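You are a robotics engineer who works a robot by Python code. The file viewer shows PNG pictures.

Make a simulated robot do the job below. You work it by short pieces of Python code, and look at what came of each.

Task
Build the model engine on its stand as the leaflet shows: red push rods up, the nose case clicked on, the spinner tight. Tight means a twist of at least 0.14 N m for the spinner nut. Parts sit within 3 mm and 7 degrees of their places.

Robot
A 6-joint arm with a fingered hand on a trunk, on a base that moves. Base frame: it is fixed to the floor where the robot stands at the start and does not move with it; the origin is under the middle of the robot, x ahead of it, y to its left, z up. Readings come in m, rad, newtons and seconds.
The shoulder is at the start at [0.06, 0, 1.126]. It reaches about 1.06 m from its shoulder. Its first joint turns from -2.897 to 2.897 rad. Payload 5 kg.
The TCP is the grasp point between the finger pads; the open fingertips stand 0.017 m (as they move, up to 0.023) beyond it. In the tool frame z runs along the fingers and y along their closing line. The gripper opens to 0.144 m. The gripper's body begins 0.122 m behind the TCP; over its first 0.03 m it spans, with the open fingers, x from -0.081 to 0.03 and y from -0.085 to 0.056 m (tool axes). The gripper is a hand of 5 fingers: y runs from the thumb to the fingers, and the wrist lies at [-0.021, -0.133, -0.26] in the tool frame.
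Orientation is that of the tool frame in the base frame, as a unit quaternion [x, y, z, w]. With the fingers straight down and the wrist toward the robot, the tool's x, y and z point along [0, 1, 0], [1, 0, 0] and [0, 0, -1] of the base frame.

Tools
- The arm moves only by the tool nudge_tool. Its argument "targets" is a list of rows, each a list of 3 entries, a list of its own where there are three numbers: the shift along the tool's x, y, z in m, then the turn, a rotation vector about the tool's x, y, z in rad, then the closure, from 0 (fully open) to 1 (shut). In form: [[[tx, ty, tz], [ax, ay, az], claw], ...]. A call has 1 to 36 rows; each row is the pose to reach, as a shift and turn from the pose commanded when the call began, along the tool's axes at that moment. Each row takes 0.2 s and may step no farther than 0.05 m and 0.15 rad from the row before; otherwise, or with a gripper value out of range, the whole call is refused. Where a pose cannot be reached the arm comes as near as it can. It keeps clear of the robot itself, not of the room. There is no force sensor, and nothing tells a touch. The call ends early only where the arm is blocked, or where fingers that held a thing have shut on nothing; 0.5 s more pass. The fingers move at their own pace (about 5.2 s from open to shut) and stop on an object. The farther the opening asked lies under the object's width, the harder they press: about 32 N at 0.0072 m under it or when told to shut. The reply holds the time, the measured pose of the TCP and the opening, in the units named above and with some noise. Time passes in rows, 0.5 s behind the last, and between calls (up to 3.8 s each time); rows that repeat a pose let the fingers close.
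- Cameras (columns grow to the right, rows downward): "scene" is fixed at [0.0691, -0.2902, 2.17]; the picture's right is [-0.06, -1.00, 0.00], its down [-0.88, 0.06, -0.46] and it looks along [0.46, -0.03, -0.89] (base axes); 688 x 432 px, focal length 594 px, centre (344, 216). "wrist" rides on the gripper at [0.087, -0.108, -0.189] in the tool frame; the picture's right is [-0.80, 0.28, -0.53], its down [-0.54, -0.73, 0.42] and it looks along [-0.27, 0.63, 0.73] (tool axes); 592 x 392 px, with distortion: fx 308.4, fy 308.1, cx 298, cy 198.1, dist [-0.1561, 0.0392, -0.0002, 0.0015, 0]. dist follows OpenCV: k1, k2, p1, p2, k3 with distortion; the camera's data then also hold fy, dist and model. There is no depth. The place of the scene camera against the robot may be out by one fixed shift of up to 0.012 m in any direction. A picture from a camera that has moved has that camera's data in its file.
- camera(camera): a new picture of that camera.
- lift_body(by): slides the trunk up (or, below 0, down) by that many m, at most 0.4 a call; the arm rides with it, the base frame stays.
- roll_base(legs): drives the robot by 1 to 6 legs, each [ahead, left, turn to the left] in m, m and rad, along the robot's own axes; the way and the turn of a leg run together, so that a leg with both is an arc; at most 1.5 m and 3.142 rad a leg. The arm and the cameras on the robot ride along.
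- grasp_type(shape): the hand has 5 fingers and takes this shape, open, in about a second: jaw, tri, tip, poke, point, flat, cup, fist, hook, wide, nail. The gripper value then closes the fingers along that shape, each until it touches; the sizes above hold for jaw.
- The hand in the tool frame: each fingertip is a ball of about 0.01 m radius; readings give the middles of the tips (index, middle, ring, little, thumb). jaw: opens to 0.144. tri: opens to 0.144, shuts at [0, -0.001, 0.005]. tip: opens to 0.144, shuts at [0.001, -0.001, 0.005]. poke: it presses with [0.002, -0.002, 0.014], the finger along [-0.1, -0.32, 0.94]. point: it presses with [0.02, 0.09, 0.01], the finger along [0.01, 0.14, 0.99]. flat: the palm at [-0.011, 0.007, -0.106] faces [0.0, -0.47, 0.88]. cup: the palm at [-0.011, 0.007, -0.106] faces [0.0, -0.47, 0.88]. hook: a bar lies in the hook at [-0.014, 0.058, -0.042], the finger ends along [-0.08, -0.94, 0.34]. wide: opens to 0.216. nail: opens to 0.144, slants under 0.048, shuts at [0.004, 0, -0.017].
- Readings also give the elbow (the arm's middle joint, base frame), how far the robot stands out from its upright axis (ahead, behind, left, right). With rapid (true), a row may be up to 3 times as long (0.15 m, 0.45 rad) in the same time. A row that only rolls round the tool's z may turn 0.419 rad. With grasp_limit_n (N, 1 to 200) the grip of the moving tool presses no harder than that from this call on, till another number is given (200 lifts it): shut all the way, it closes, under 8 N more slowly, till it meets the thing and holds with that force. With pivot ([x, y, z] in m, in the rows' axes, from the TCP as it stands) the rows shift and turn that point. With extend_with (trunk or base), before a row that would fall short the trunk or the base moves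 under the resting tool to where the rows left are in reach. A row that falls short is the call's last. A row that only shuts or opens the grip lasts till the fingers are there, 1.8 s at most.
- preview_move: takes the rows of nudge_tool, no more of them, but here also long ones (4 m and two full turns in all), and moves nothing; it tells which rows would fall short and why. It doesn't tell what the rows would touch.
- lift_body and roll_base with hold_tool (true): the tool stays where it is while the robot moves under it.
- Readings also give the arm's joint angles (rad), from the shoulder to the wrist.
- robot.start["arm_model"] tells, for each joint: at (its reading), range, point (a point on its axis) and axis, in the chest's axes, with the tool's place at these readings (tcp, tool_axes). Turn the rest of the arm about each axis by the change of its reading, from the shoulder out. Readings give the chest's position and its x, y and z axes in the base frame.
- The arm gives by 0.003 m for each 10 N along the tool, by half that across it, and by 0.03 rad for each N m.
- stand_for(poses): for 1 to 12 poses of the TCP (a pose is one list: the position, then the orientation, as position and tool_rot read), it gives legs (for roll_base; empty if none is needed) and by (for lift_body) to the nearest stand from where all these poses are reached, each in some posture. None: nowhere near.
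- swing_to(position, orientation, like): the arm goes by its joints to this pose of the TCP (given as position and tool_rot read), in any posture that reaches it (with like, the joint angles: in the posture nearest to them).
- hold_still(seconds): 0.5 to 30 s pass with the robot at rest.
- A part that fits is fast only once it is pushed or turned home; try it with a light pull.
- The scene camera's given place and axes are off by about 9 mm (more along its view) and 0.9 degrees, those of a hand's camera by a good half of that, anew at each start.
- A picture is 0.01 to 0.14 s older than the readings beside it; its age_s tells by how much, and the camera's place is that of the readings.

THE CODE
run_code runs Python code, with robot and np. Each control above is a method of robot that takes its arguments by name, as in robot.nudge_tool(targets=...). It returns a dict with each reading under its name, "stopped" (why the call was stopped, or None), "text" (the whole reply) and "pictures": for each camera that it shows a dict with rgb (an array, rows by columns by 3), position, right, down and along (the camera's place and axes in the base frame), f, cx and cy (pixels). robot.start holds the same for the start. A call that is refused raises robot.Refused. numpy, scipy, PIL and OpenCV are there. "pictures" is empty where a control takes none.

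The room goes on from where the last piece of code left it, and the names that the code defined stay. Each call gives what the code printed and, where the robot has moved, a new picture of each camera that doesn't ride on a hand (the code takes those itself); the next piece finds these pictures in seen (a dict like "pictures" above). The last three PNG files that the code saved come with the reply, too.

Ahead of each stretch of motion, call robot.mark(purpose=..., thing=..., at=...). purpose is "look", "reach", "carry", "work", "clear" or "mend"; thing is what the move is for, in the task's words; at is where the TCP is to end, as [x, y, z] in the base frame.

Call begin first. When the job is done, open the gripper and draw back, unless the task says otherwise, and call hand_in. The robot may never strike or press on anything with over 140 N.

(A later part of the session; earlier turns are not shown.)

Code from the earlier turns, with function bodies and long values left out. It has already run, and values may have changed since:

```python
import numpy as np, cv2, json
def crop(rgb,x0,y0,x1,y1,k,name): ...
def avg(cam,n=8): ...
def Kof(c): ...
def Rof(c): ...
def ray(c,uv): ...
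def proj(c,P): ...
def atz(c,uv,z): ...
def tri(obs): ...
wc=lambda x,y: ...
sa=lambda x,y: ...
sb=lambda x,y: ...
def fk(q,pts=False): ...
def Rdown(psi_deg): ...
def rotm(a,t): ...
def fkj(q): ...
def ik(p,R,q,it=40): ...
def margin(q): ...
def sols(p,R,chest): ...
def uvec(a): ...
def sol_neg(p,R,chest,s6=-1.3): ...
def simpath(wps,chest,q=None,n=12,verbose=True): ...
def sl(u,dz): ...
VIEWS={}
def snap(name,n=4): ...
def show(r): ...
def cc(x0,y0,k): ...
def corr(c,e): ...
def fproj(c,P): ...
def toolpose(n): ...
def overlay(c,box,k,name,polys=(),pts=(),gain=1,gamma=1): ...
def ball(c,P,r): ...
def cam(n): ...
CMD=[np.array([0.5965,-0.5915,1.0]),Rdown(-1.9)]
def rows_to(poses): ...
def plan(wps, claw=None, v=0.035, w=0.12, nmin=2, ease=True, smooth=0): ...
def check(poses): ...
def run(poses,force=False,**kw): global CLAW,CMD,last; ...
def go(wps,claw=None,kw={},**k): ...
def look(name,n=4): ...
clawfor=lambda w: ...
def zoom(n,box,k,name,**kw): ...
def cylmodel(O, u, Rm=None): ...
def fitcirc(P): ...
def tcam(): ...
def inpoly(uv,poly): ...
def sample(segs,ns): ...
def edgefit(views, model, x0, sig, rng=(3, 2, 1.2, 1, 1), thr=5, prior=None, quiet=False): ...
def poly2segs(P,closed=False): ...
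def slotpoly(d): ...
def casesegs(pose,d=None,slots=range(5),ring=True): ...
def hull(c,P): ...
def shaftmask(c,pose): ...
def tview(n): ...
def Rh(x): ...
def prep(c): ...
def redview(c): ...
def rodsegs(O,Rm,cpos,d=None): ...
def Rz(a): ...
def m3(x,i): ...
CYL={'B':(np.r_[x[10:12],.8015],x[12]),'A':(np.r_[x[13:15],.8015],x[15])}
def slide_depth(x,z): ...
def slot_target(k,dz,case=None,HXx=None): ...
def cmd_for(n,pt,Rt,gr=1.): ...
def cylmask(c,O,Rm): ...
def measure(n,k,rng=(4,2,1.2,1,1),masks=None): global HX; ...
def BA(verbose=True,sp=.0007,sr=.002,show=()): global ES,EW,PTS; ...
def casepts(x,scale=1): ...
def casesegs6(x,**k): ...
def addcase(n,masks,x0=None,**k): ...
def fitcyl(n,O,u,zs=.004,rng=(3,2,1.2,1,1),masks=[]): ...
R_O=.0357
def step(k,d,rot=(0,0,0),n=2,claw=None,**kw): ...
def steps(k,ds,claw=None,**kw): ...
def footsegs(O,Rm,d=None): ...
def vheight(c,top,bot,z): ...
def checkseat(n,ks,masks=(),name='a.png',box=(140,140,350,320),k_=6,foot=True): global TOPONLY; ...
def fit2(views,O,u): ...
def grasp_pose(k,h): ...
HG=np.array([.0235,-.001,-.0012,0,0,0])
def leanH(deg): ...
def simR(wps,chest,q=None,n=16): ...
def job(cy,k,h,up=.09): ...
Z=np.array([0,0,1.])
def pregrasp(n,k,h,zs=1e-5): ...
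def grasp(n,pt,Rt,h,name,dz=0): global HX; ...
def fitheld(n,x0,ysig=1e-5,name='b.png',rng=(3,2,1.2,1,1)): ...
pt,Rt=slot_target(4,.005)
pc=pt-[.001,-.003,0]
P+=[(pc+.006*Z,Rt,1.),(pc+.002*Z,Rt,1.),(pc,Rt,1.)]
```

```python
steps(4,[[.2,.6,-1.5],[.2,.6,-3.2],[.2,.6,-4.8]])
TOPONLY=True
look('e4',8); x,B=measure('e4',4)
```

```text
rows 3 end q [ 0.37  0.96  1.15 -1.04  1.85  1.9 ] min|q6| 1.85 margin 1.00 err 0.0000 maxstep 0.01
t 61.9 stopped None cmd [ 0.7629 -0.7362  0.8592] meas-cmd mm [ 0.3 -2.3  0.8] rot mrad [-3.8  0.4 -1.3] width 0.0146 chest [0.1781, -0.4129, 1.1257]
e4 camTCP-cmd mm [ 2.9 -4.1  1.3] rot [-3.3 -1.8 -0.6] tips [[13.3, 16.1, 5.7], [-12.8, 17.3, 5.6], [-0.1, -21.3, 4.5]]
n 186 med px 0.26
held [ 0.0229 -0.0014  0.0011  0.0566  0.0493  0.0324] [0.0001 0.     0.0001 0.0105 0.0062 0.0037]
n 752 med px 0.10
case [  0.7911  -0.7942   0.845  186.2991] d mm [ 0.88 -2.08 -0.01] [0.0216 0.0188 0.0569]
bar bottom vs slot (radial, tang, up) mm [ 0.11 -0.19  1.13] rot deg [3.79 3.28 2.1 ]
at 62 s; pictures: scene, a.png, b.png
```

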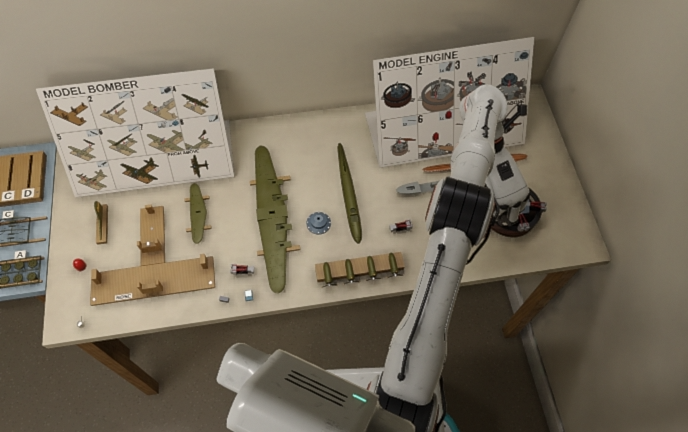

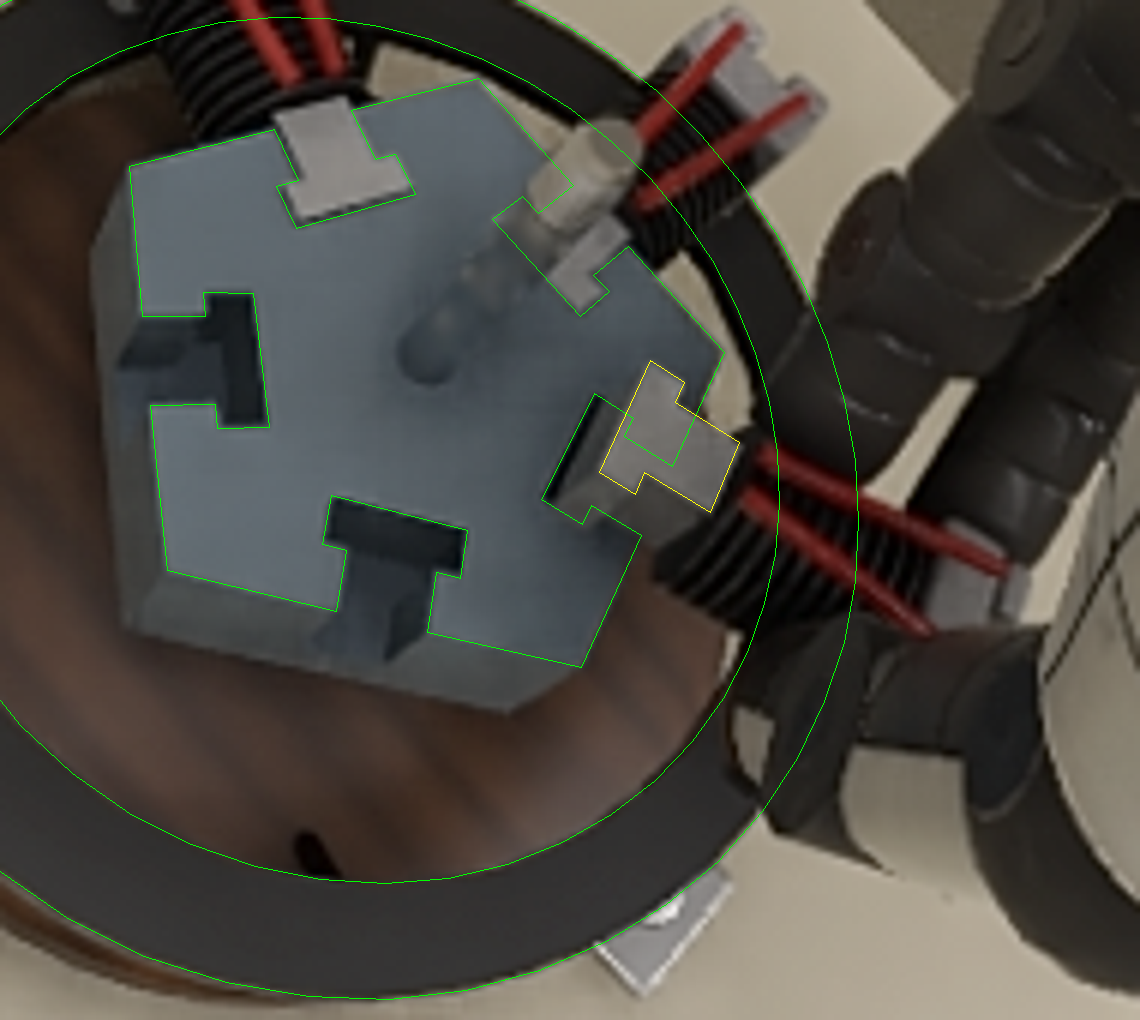

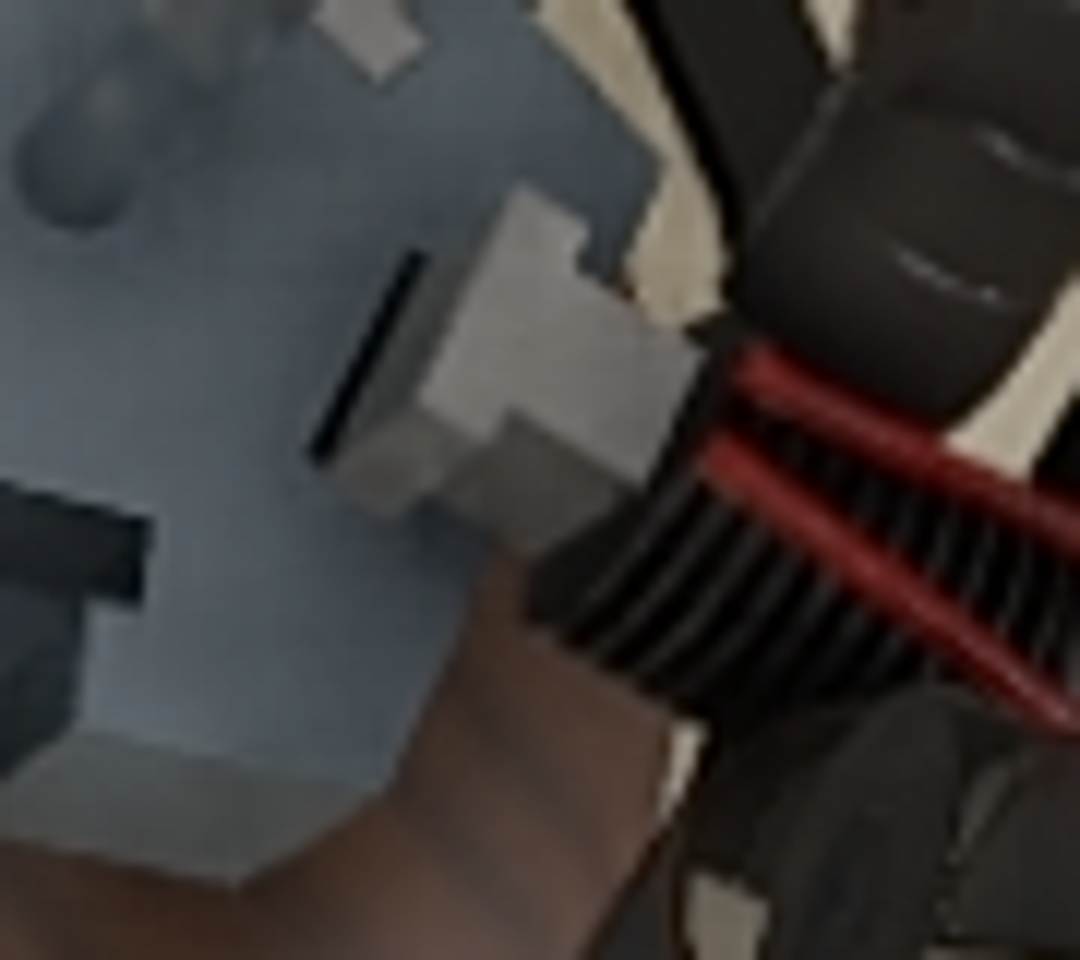

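```python
TOPONLY=False
HX=np.array([.0228,-.0014,.0011,-.0196,-.014,-.0034]); HE=HX.copy()
def relB(n,k,h):
    x=VIEWS[n]['case']; p,R=toolpose(n); Rm=Rz(x[3]+72*k); Rc=R@Rh(h); O=p+R@h[:3]
    B=Rm.T@(O+Rc@[-.012,0,-.0141]-x[:3])-[R_O-.012,0,0]; print('with fixed grip',np.round(B*1e3,2)); return B
relB('e4',4,HE)
x,B=measure('e4',4)
```

```text
with fixed grip [ 1.14 -0.79  0.37]
n 239 med px 0.20
held [ 0.0228 -0.0014  0.0011 -0.0005 -0.0134 -0.0023] [0.     0.     0.0001 0.0076 0.0052 0.0037]
n 752 med px 0.10
case [  0.7911  -0.7942   0.845  186.2991] d mm [ 0.88 -2.08 -0.01] [0.0216 0.0188 0.0569]
bar bottom vs slot (radial, tang, up) mm [ 1.14 -0.54  0.33] rot deg [ 0.52 -0.31  0.1 ]
at 62 s; pictures: a.png, b.png
```

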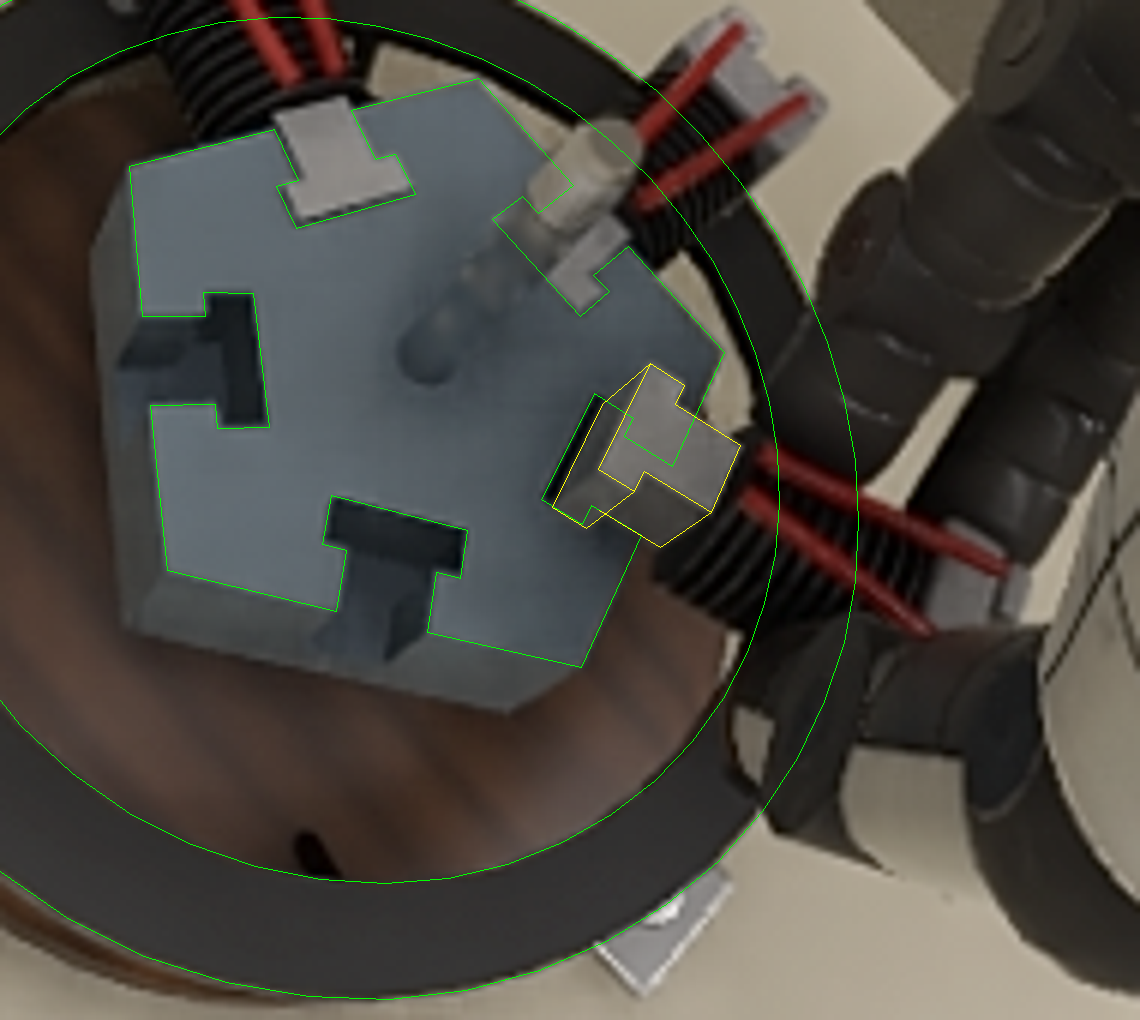

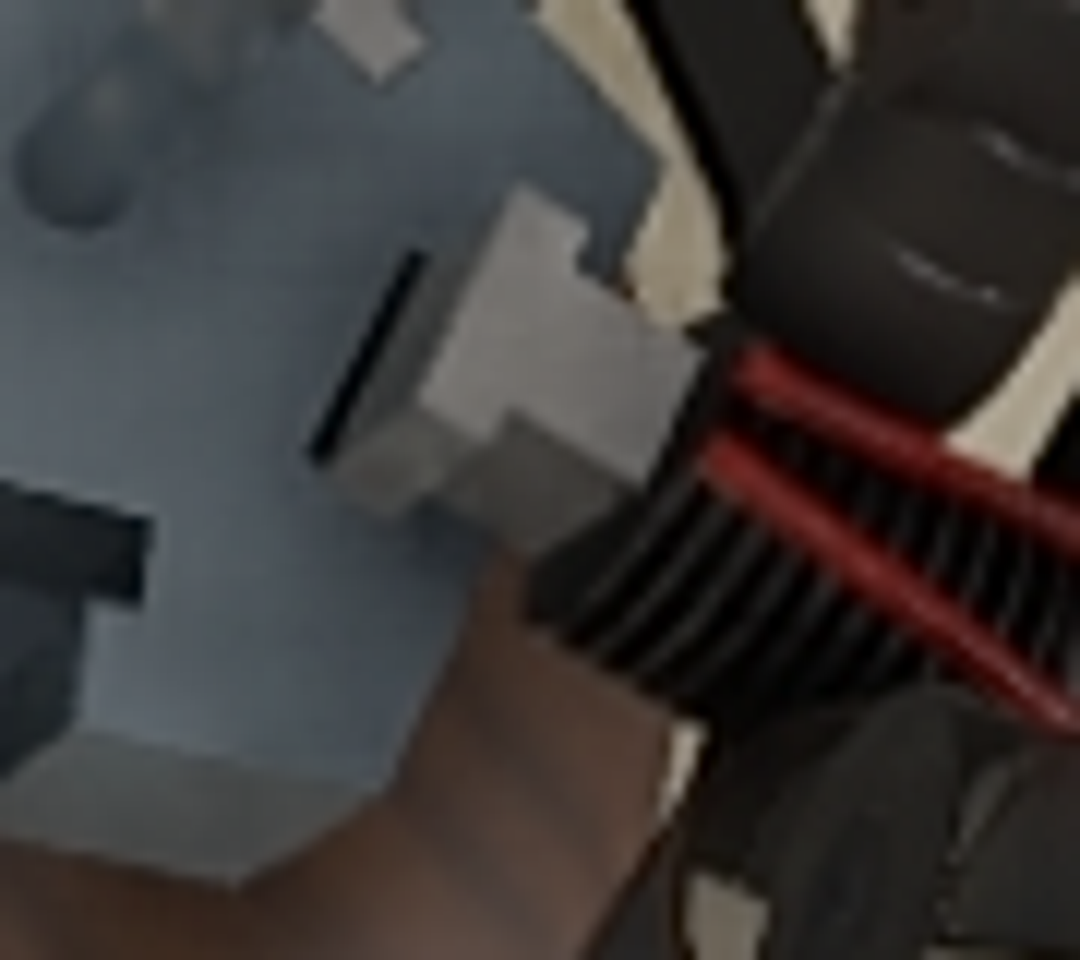

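```python
steps(4,[[-.7,.5,0],[-.9,.6,-.6]])
look('e5',8); x,B=measure('e5',4); relB('e5',4,HE)
```

```text
rows 2 end q [ 0.37  0.96  1.15 -1.04  1.84  1.9 ] min|q6| 1.84 margin 1.01 err 0.0000 maxstep 0.01
t 62.7 stopped None cmd [ 0.7628 -0.7372  0.8586] meas-cmd mm [ 0.  -2.6  1.4] rot mrad [-3.8  0.4 -1.3] width 0.0147 chest [0.178, -0.4129, 1.1258]
e5 camTCP-cmd mm [ 0.3 -2.8 -0.7] rot [-4.2  0.2  1. ] tips [[12.7, 15.7, 6.0], [-13.5, 17.2, 6.5], [-0.1, -21.3, 4.5]]
n 233 med px 0.18
held [ 0.022  -0.0014  0.0009 -0.0057  0.0056  0.0021] [0.     0.     0.0001 0.0087 0.0052 0.0037]
n 737 med px 0.10
case [  0.7894  -0.7931   0.844  186.3346] d mm [-0.76 -1.01 -0.96] [0.0209 0.0189 0.0557]
bar bottom vs slot (radial, tang, up) mm [ 1.32  0.65 -0.84] rot deg [0.35 0.78 0.42]
with fixed grip [ 0.81  0.52 -1.24]
at 63 s; pictures: scene, a.png, b.png
```

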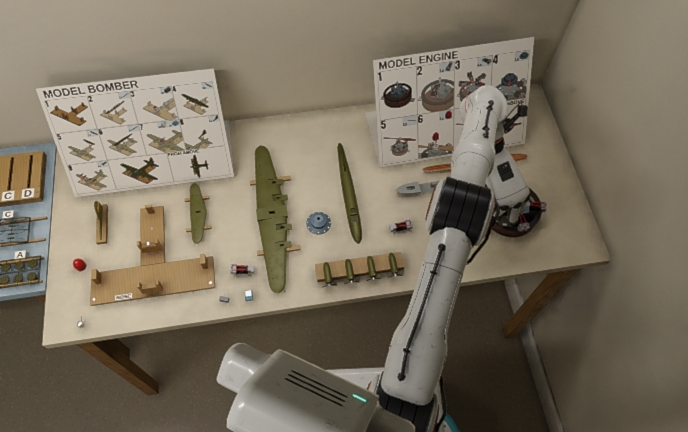

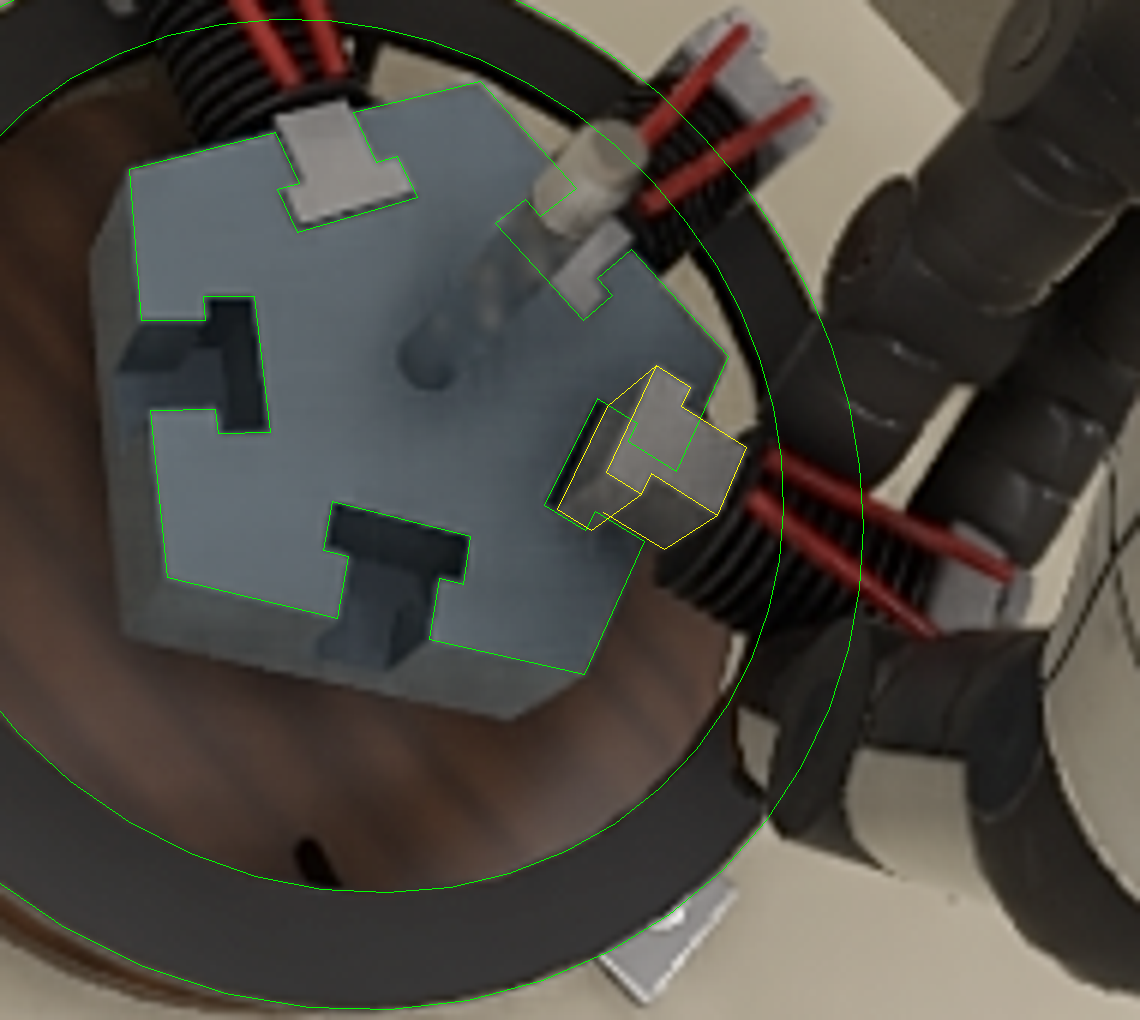

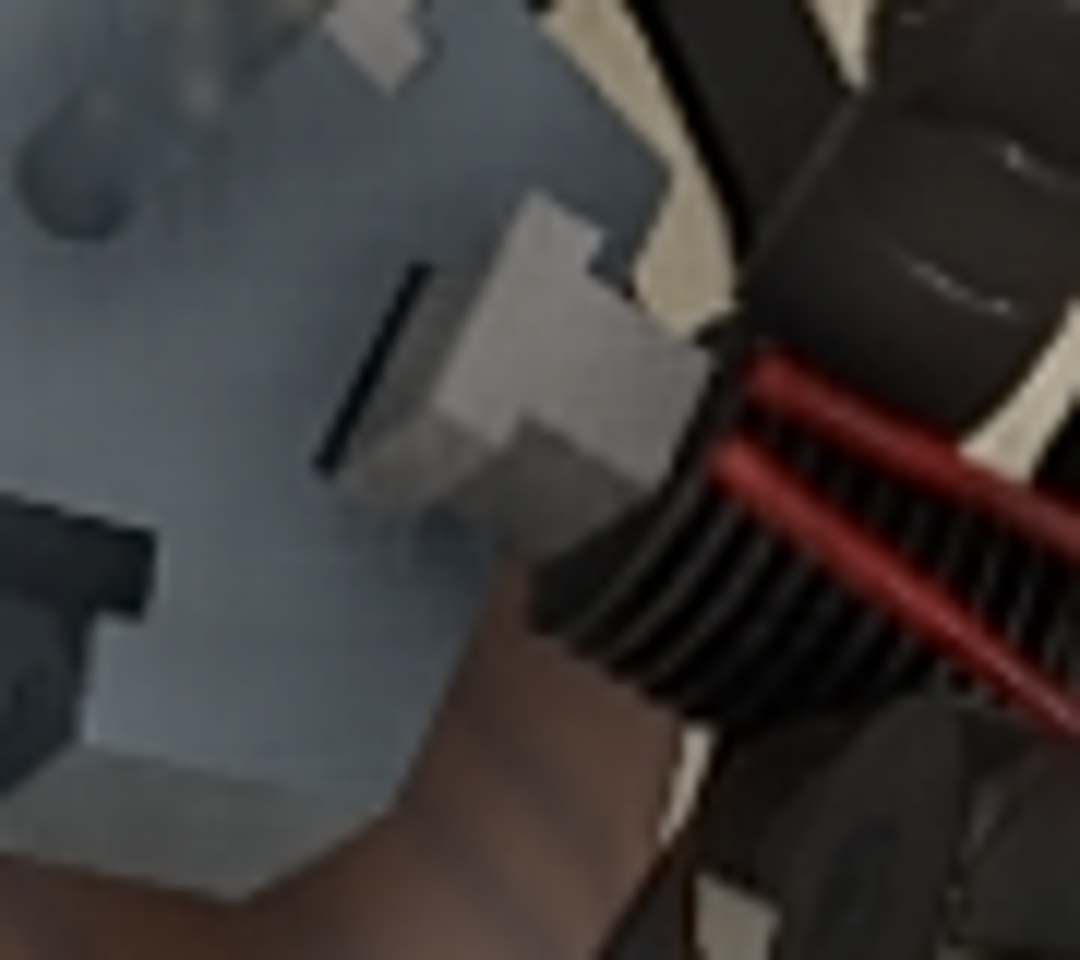

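```python
steps(4,[[-.5,0,.5],[-1.0,-.2,.5]])
look('e6',8); x,B=measure('e6',4); relB('e6',4,HE)
```

```text
rows 2 end q [ 0.37  0.96  1.14 -1.04  1.85  1.89] min|q6| 1.84 margin 1.01 err 0.0000 maxstep 0.00
t 63.5 stopped None cmd [ 0.7634 -0.7381  0.8591] meas-cmd mm [-0.9 -3.1  0.3] rot mrad [-3.8  0.4 -1.3] width 0.0142 chest [0.178, -0.4129, 1.1258]
e6 camTCP-cmd mm [-1.  -2.8  0. ] rot [-4.7  1.1 -0.9] tips [[12.7, 15.7, 6.0], [-13.5, 17.2, 6.5], [-0.1, -21.3, 4.5]]
n 230 med px 0.19
held [ 0.0221 -0.0014  0.0004  0.0047 -0.0074 -0.0053] [0.     0.     0.0001 0.0086 0.0048 0.0035]
n 717 med px 0.10
case [  0.7881  -0.7932   0.8453 186.3662] d mm [-2.08 -1.06  0.33] [0.021  0.0192 0.0551]
bar bottom vs slot (radial, tang, up) mm [ 0.41  0.69 -0.61] rot deg [ 1.    0.04 -0.15]
with fixed grip [-0.15  0.33 -1.34]
at 64 s; pictures: scene, a.png, b.png
```

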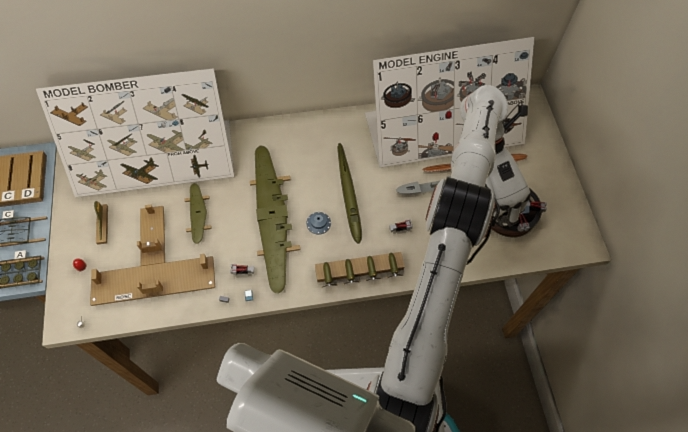

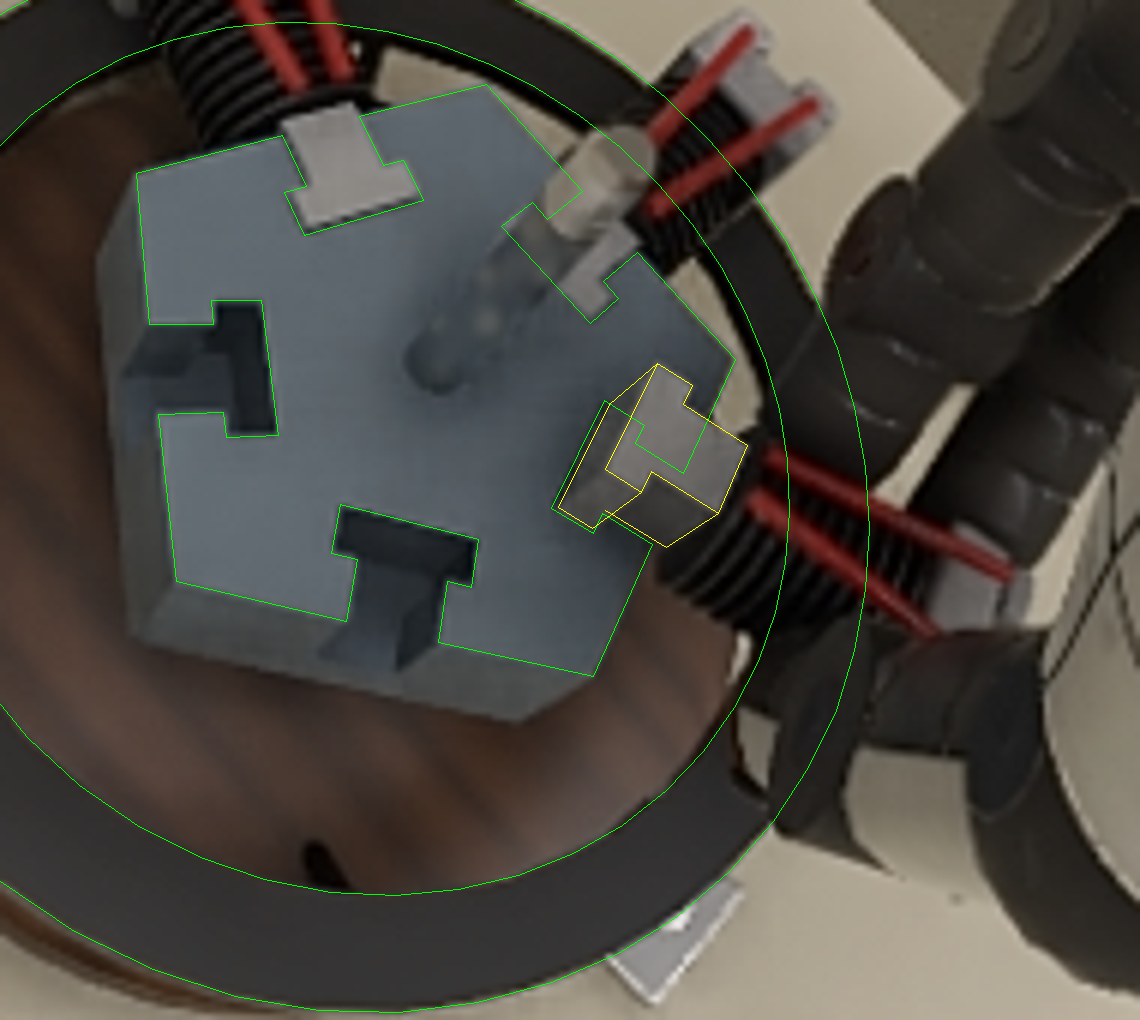

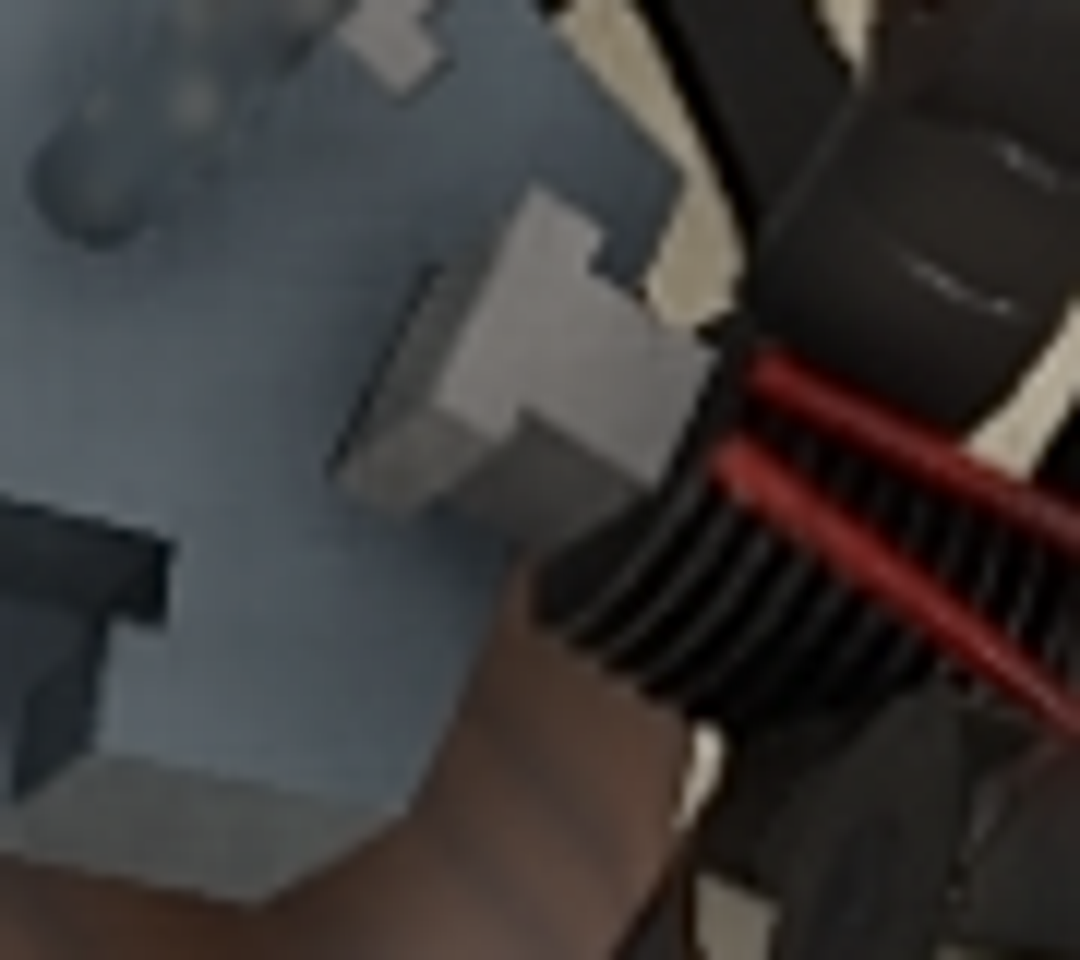

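```python
steps(4,[[-.2,-.4,0],[-.1,-.5,-1],[0,-.4,-2.5]])
TOPONLY=True
look('e7',8); x,B=measure('e7',4); relB('e7',4,HE)
```

```text
rows 3 end q [ 0.37  0.97  1.14 -1.04  1.84  1.9 ] min|q6| 1.84 margin 1.01 err 0.0000 maxstep 0.00
t 64.4 stopped None cmd [ 0.7637 -0.7379  0.8566] meas-cmd mm [-0.2 -2.9  1.8] rot mrad [-4.9 -1.3 -1.3] width 0.0141 chest [0.1777, -0.4128, 1.1258]
e7 camTCP-cmd mm [-0.4 -3.6  0.9] rot [-4.4 -0.3 -0.9] tips [[12.7, 15.7, 6.0], [-13.5, 17.2, 6.5], [-0.1, -21.3, 4.5]]
n 192 med px 0.26
held [ 0.0222 -0.0014 -0.0007  0.0633  0.0347 -0.003 ] [0.0001 0.     0.0001 0.0113 0.0069 0.0041]
n 734 med px 0.10
case [  0.7887  -0.7931   0.8444 186.319 ] d mm [-1.52 -1.   -0.59] [0.0208 0.0187 0.0546]
bar bottom vs slot (radial, tang, up) mm [-1.02  1.39  0.43] rot deg [4.28 2.48 0.03]
with fixed grip [-0.97  0.27 -1.98]
at 64 s; pictures: scene, a.png, b.png
```

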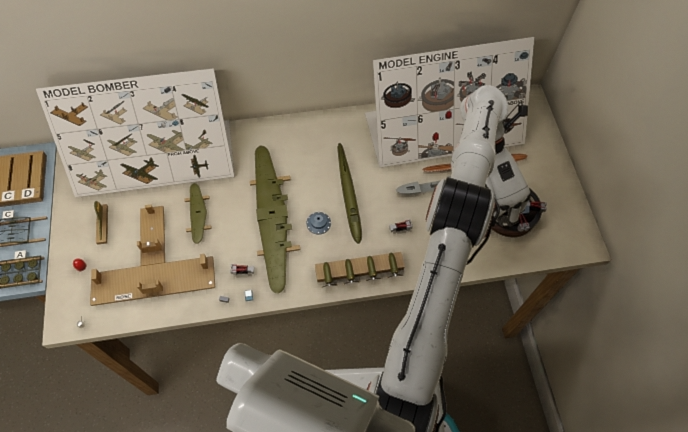

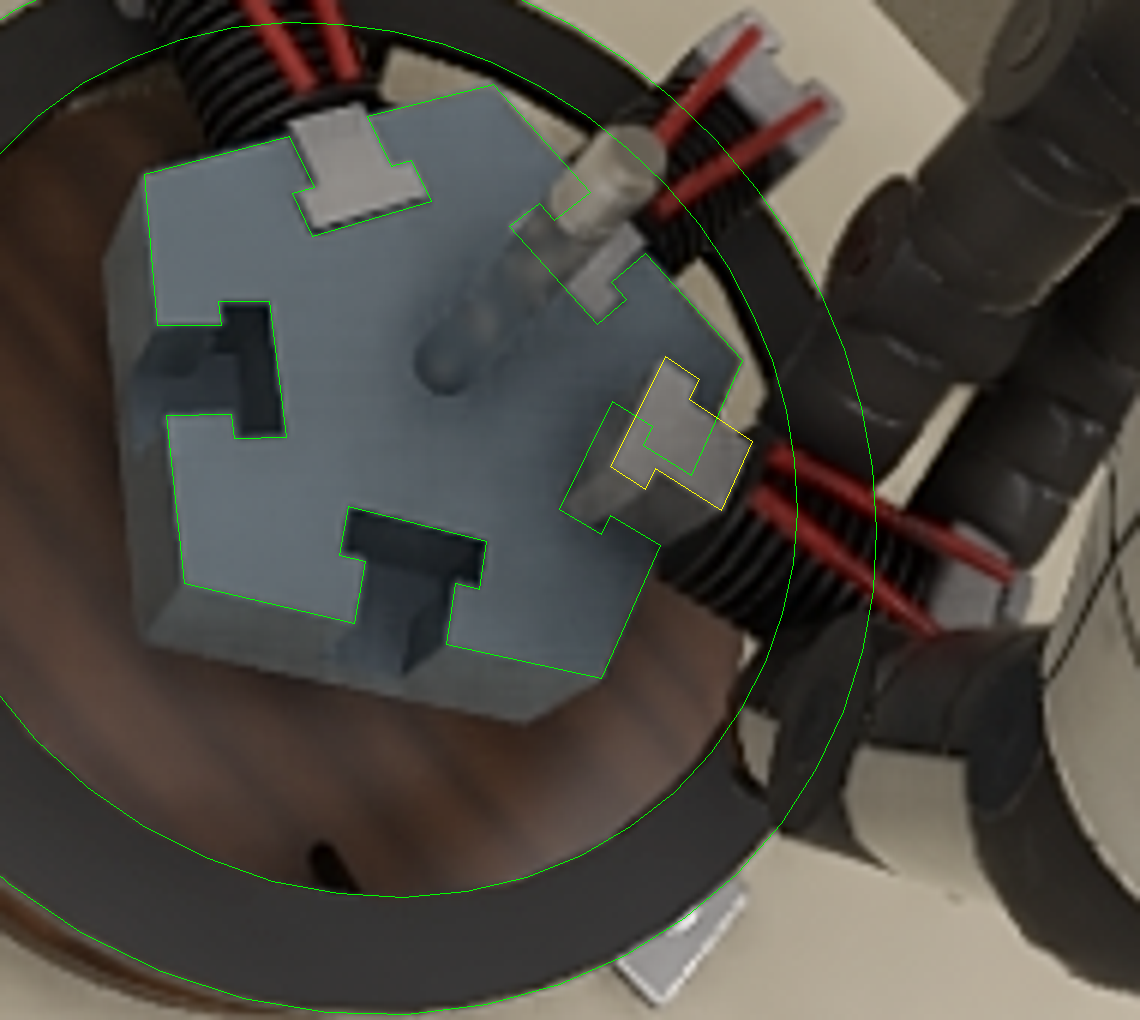

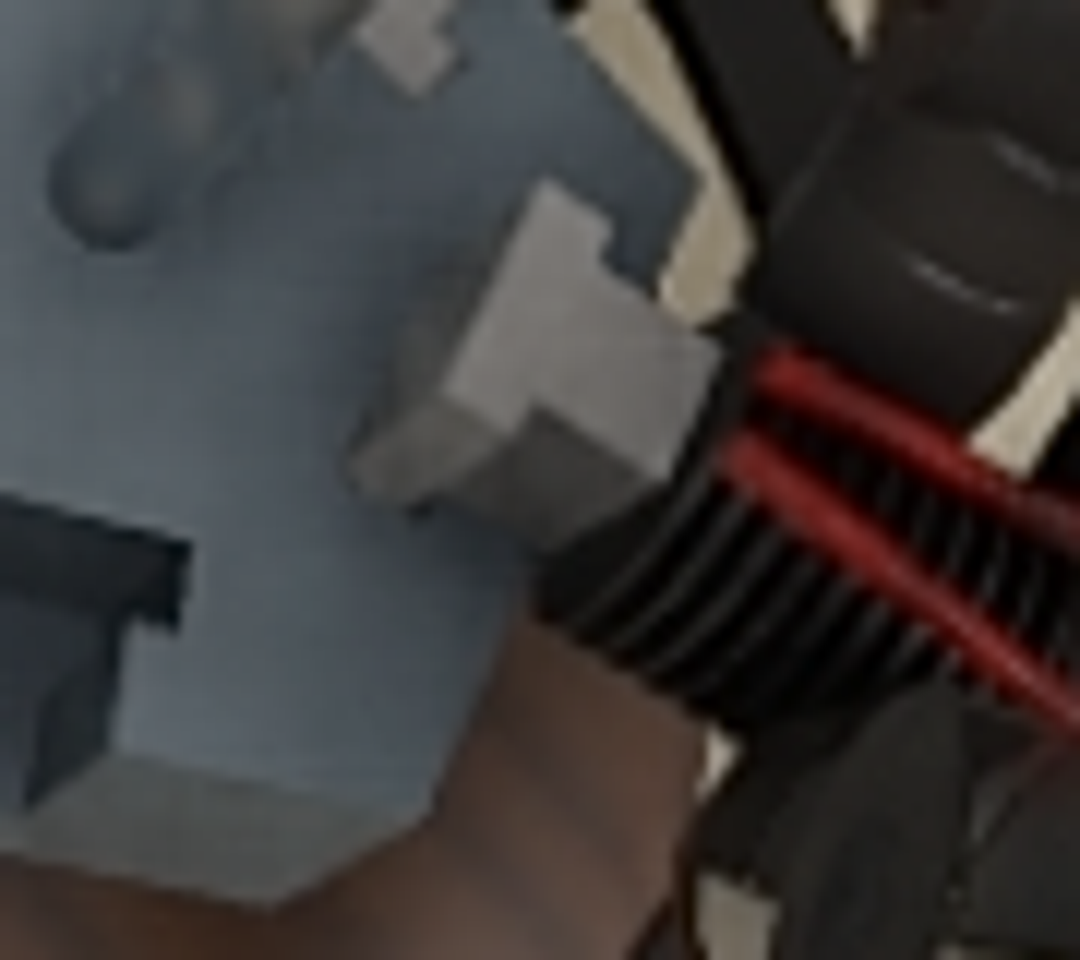

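```python
TOPONLY=False; HX=np.array([.0222,-.0014,-.0005,0,.02,0]); x,B=measure('e7',4)
atrim=lambda B: np.round((B[:2]+B[2]*np.array([.23,.55]))*1e3,2)
print('at rim',atrim(B))
steps(4,[[0,-.4,1.0],[.2,-.9,1.2]])
look('e8',8); x,B=measure('e8',4); relB('e8',4,HE); print('at rim',atrim(B))
```

```text
n 238 med px 0.29
held [ 0.0221 -0.0014 -0.0004  0.021   0.0272 -0.0052] [0.     0.     0.0001 0.0083 0.0052 0.0037]
n 734 med px 0.10
case [  0.7887  -0.7931   0.8444 186.319 ] d mm [-1.52 -1.   -0.59] [0.0208 0.0187 0.0546]
bar bottom vs slot (radial, tang, up) mm [-0.83  0.84  0.03] rot deg [ 1.85  2.05 -0.09]
at rim [-0.83  0.86]
rows 2 end q [ 0.37  0.97  1.14 -1.04  1.85  1.89] min|q6| 1.85 margin 1.01 err 0.0000 maxstep 0.00
t 65.0 stopped None cmd [ 0.7645 -0.7373  0.8578] meas-cmd mm [-1.2 -3.9  1.4] rot mrad [-4.9 -1.3 -3. ] width 0.0141 chest [0.1777, -0.4129, 1.1257]
e8 camTCP-cmd mm [ 0.1 -4.8 -0.9] rot [-5.9 -0.8 -1.4] tips [[12.7, 15.7, 6.0], [-13.5, 17.2, 6.5], [-0.1, -21.3, 4.5]]
n 241 med px 0.26
held [ 0.0223 -0.0014 -0.0009  0.0046  0.03   -0.0143] [0.     0.     0.0001 0.0078 0.0055 0.0038]
n 715 med px 0.10
case [  0.7897  -0.794    0.8439 186.3662] d mm [-0.48 -1.88 -1.07] [0.021  0.0191 0.0554]
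bar bottom vs slot (radial, tang, up) mm [-0.88  0.46  0.44] rot deg [ 0.92  2.3  -0.68]
with fixed grip [-0.83  0.01 -2.06]
at rim [-0.77  0.7 ]
at 65 s; pictures: scene, a.png, b.png
```

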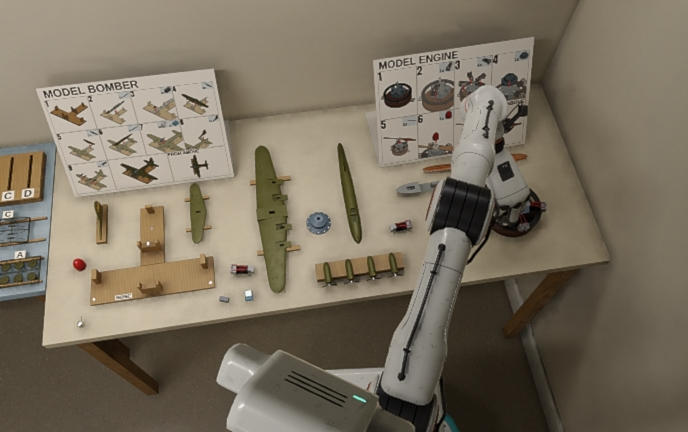

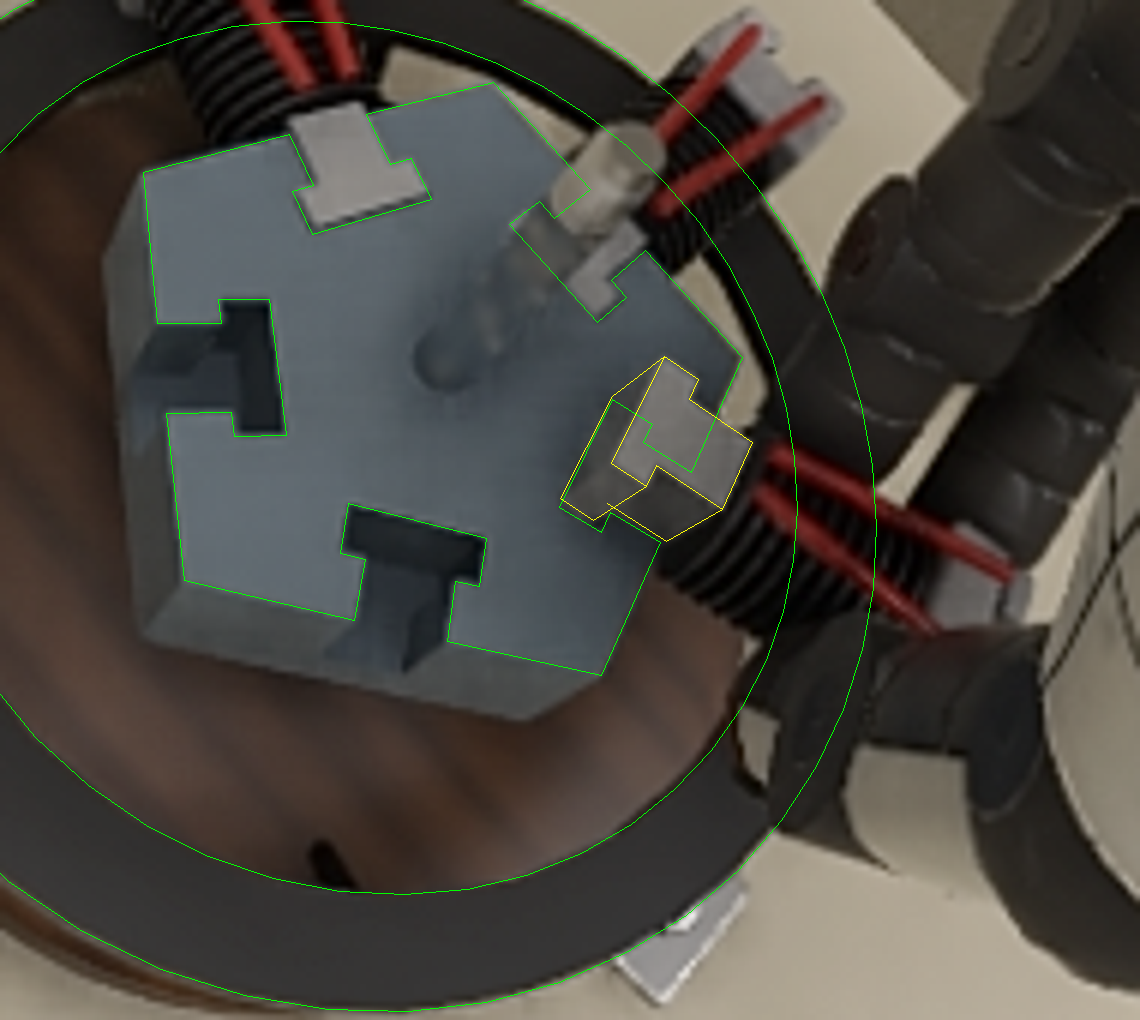

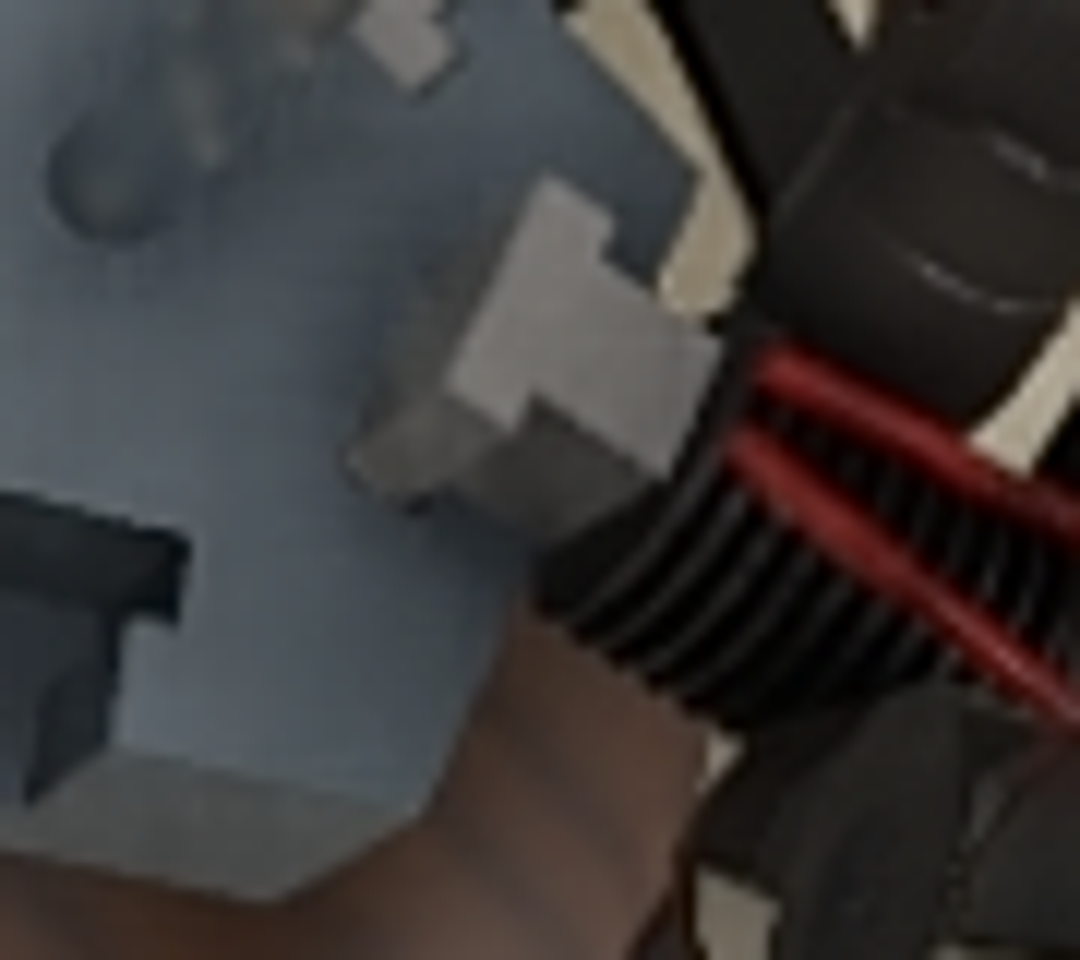

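```python
steps(4,[[.4,-.2,.9],[.9,-.3,1.0]])
look('e9',8); x,B=measure('e9',4); relB('e9',4,HE); print('at rim',atrim(B))
```

```text
rows 2 end q [ 0.37  0.97  1.14 -1.04  1.85  1.89] min|q6| 1.85 margin 1.01 err 0.0000 maxstep 0.00
t 65.8 stopped None cmd [ 0.7644 -0.7364  0.8588] meas-cmd mm [-0.3 -3.  -0.9] rot mrad [-4.9 -1.3 -3. ] width 0.0139 chest [0.1778, -0.413, 1.1258]
e9 camTCP-cmd mm [-0.7 -5.1 -0.2] rot [-7.2 -0.1 -2.6] tips [[12.7, 15.7, 6.0], [-13.5, 17.2, 6.5], [0.4, -19.4, 4.1]]
n 239 med px 0.23
held [ 0.0225 -0.0014 -0.0011  0.0088  0.0072 -0.018 ] [0.     0.     0.0001 0.0083 0.0045 0.0033]
n 732 med px 0.10
case [  0.7891  -0.7942   0.8457 186.2734] d mm [-1.11 -2.12  0.7 ] [0.0209 0.019  0.0547]
bar bottom vs slot (radial, tang, up) mm [0.09 0.54 0.28] rot deg [ 1.23  1.04 -0.88]
with fixed grip [ 0.06 -0.01 -2.15]
at rim [0.15 0.69]
at 66 s; pictures: scene, a.png, b.png
```

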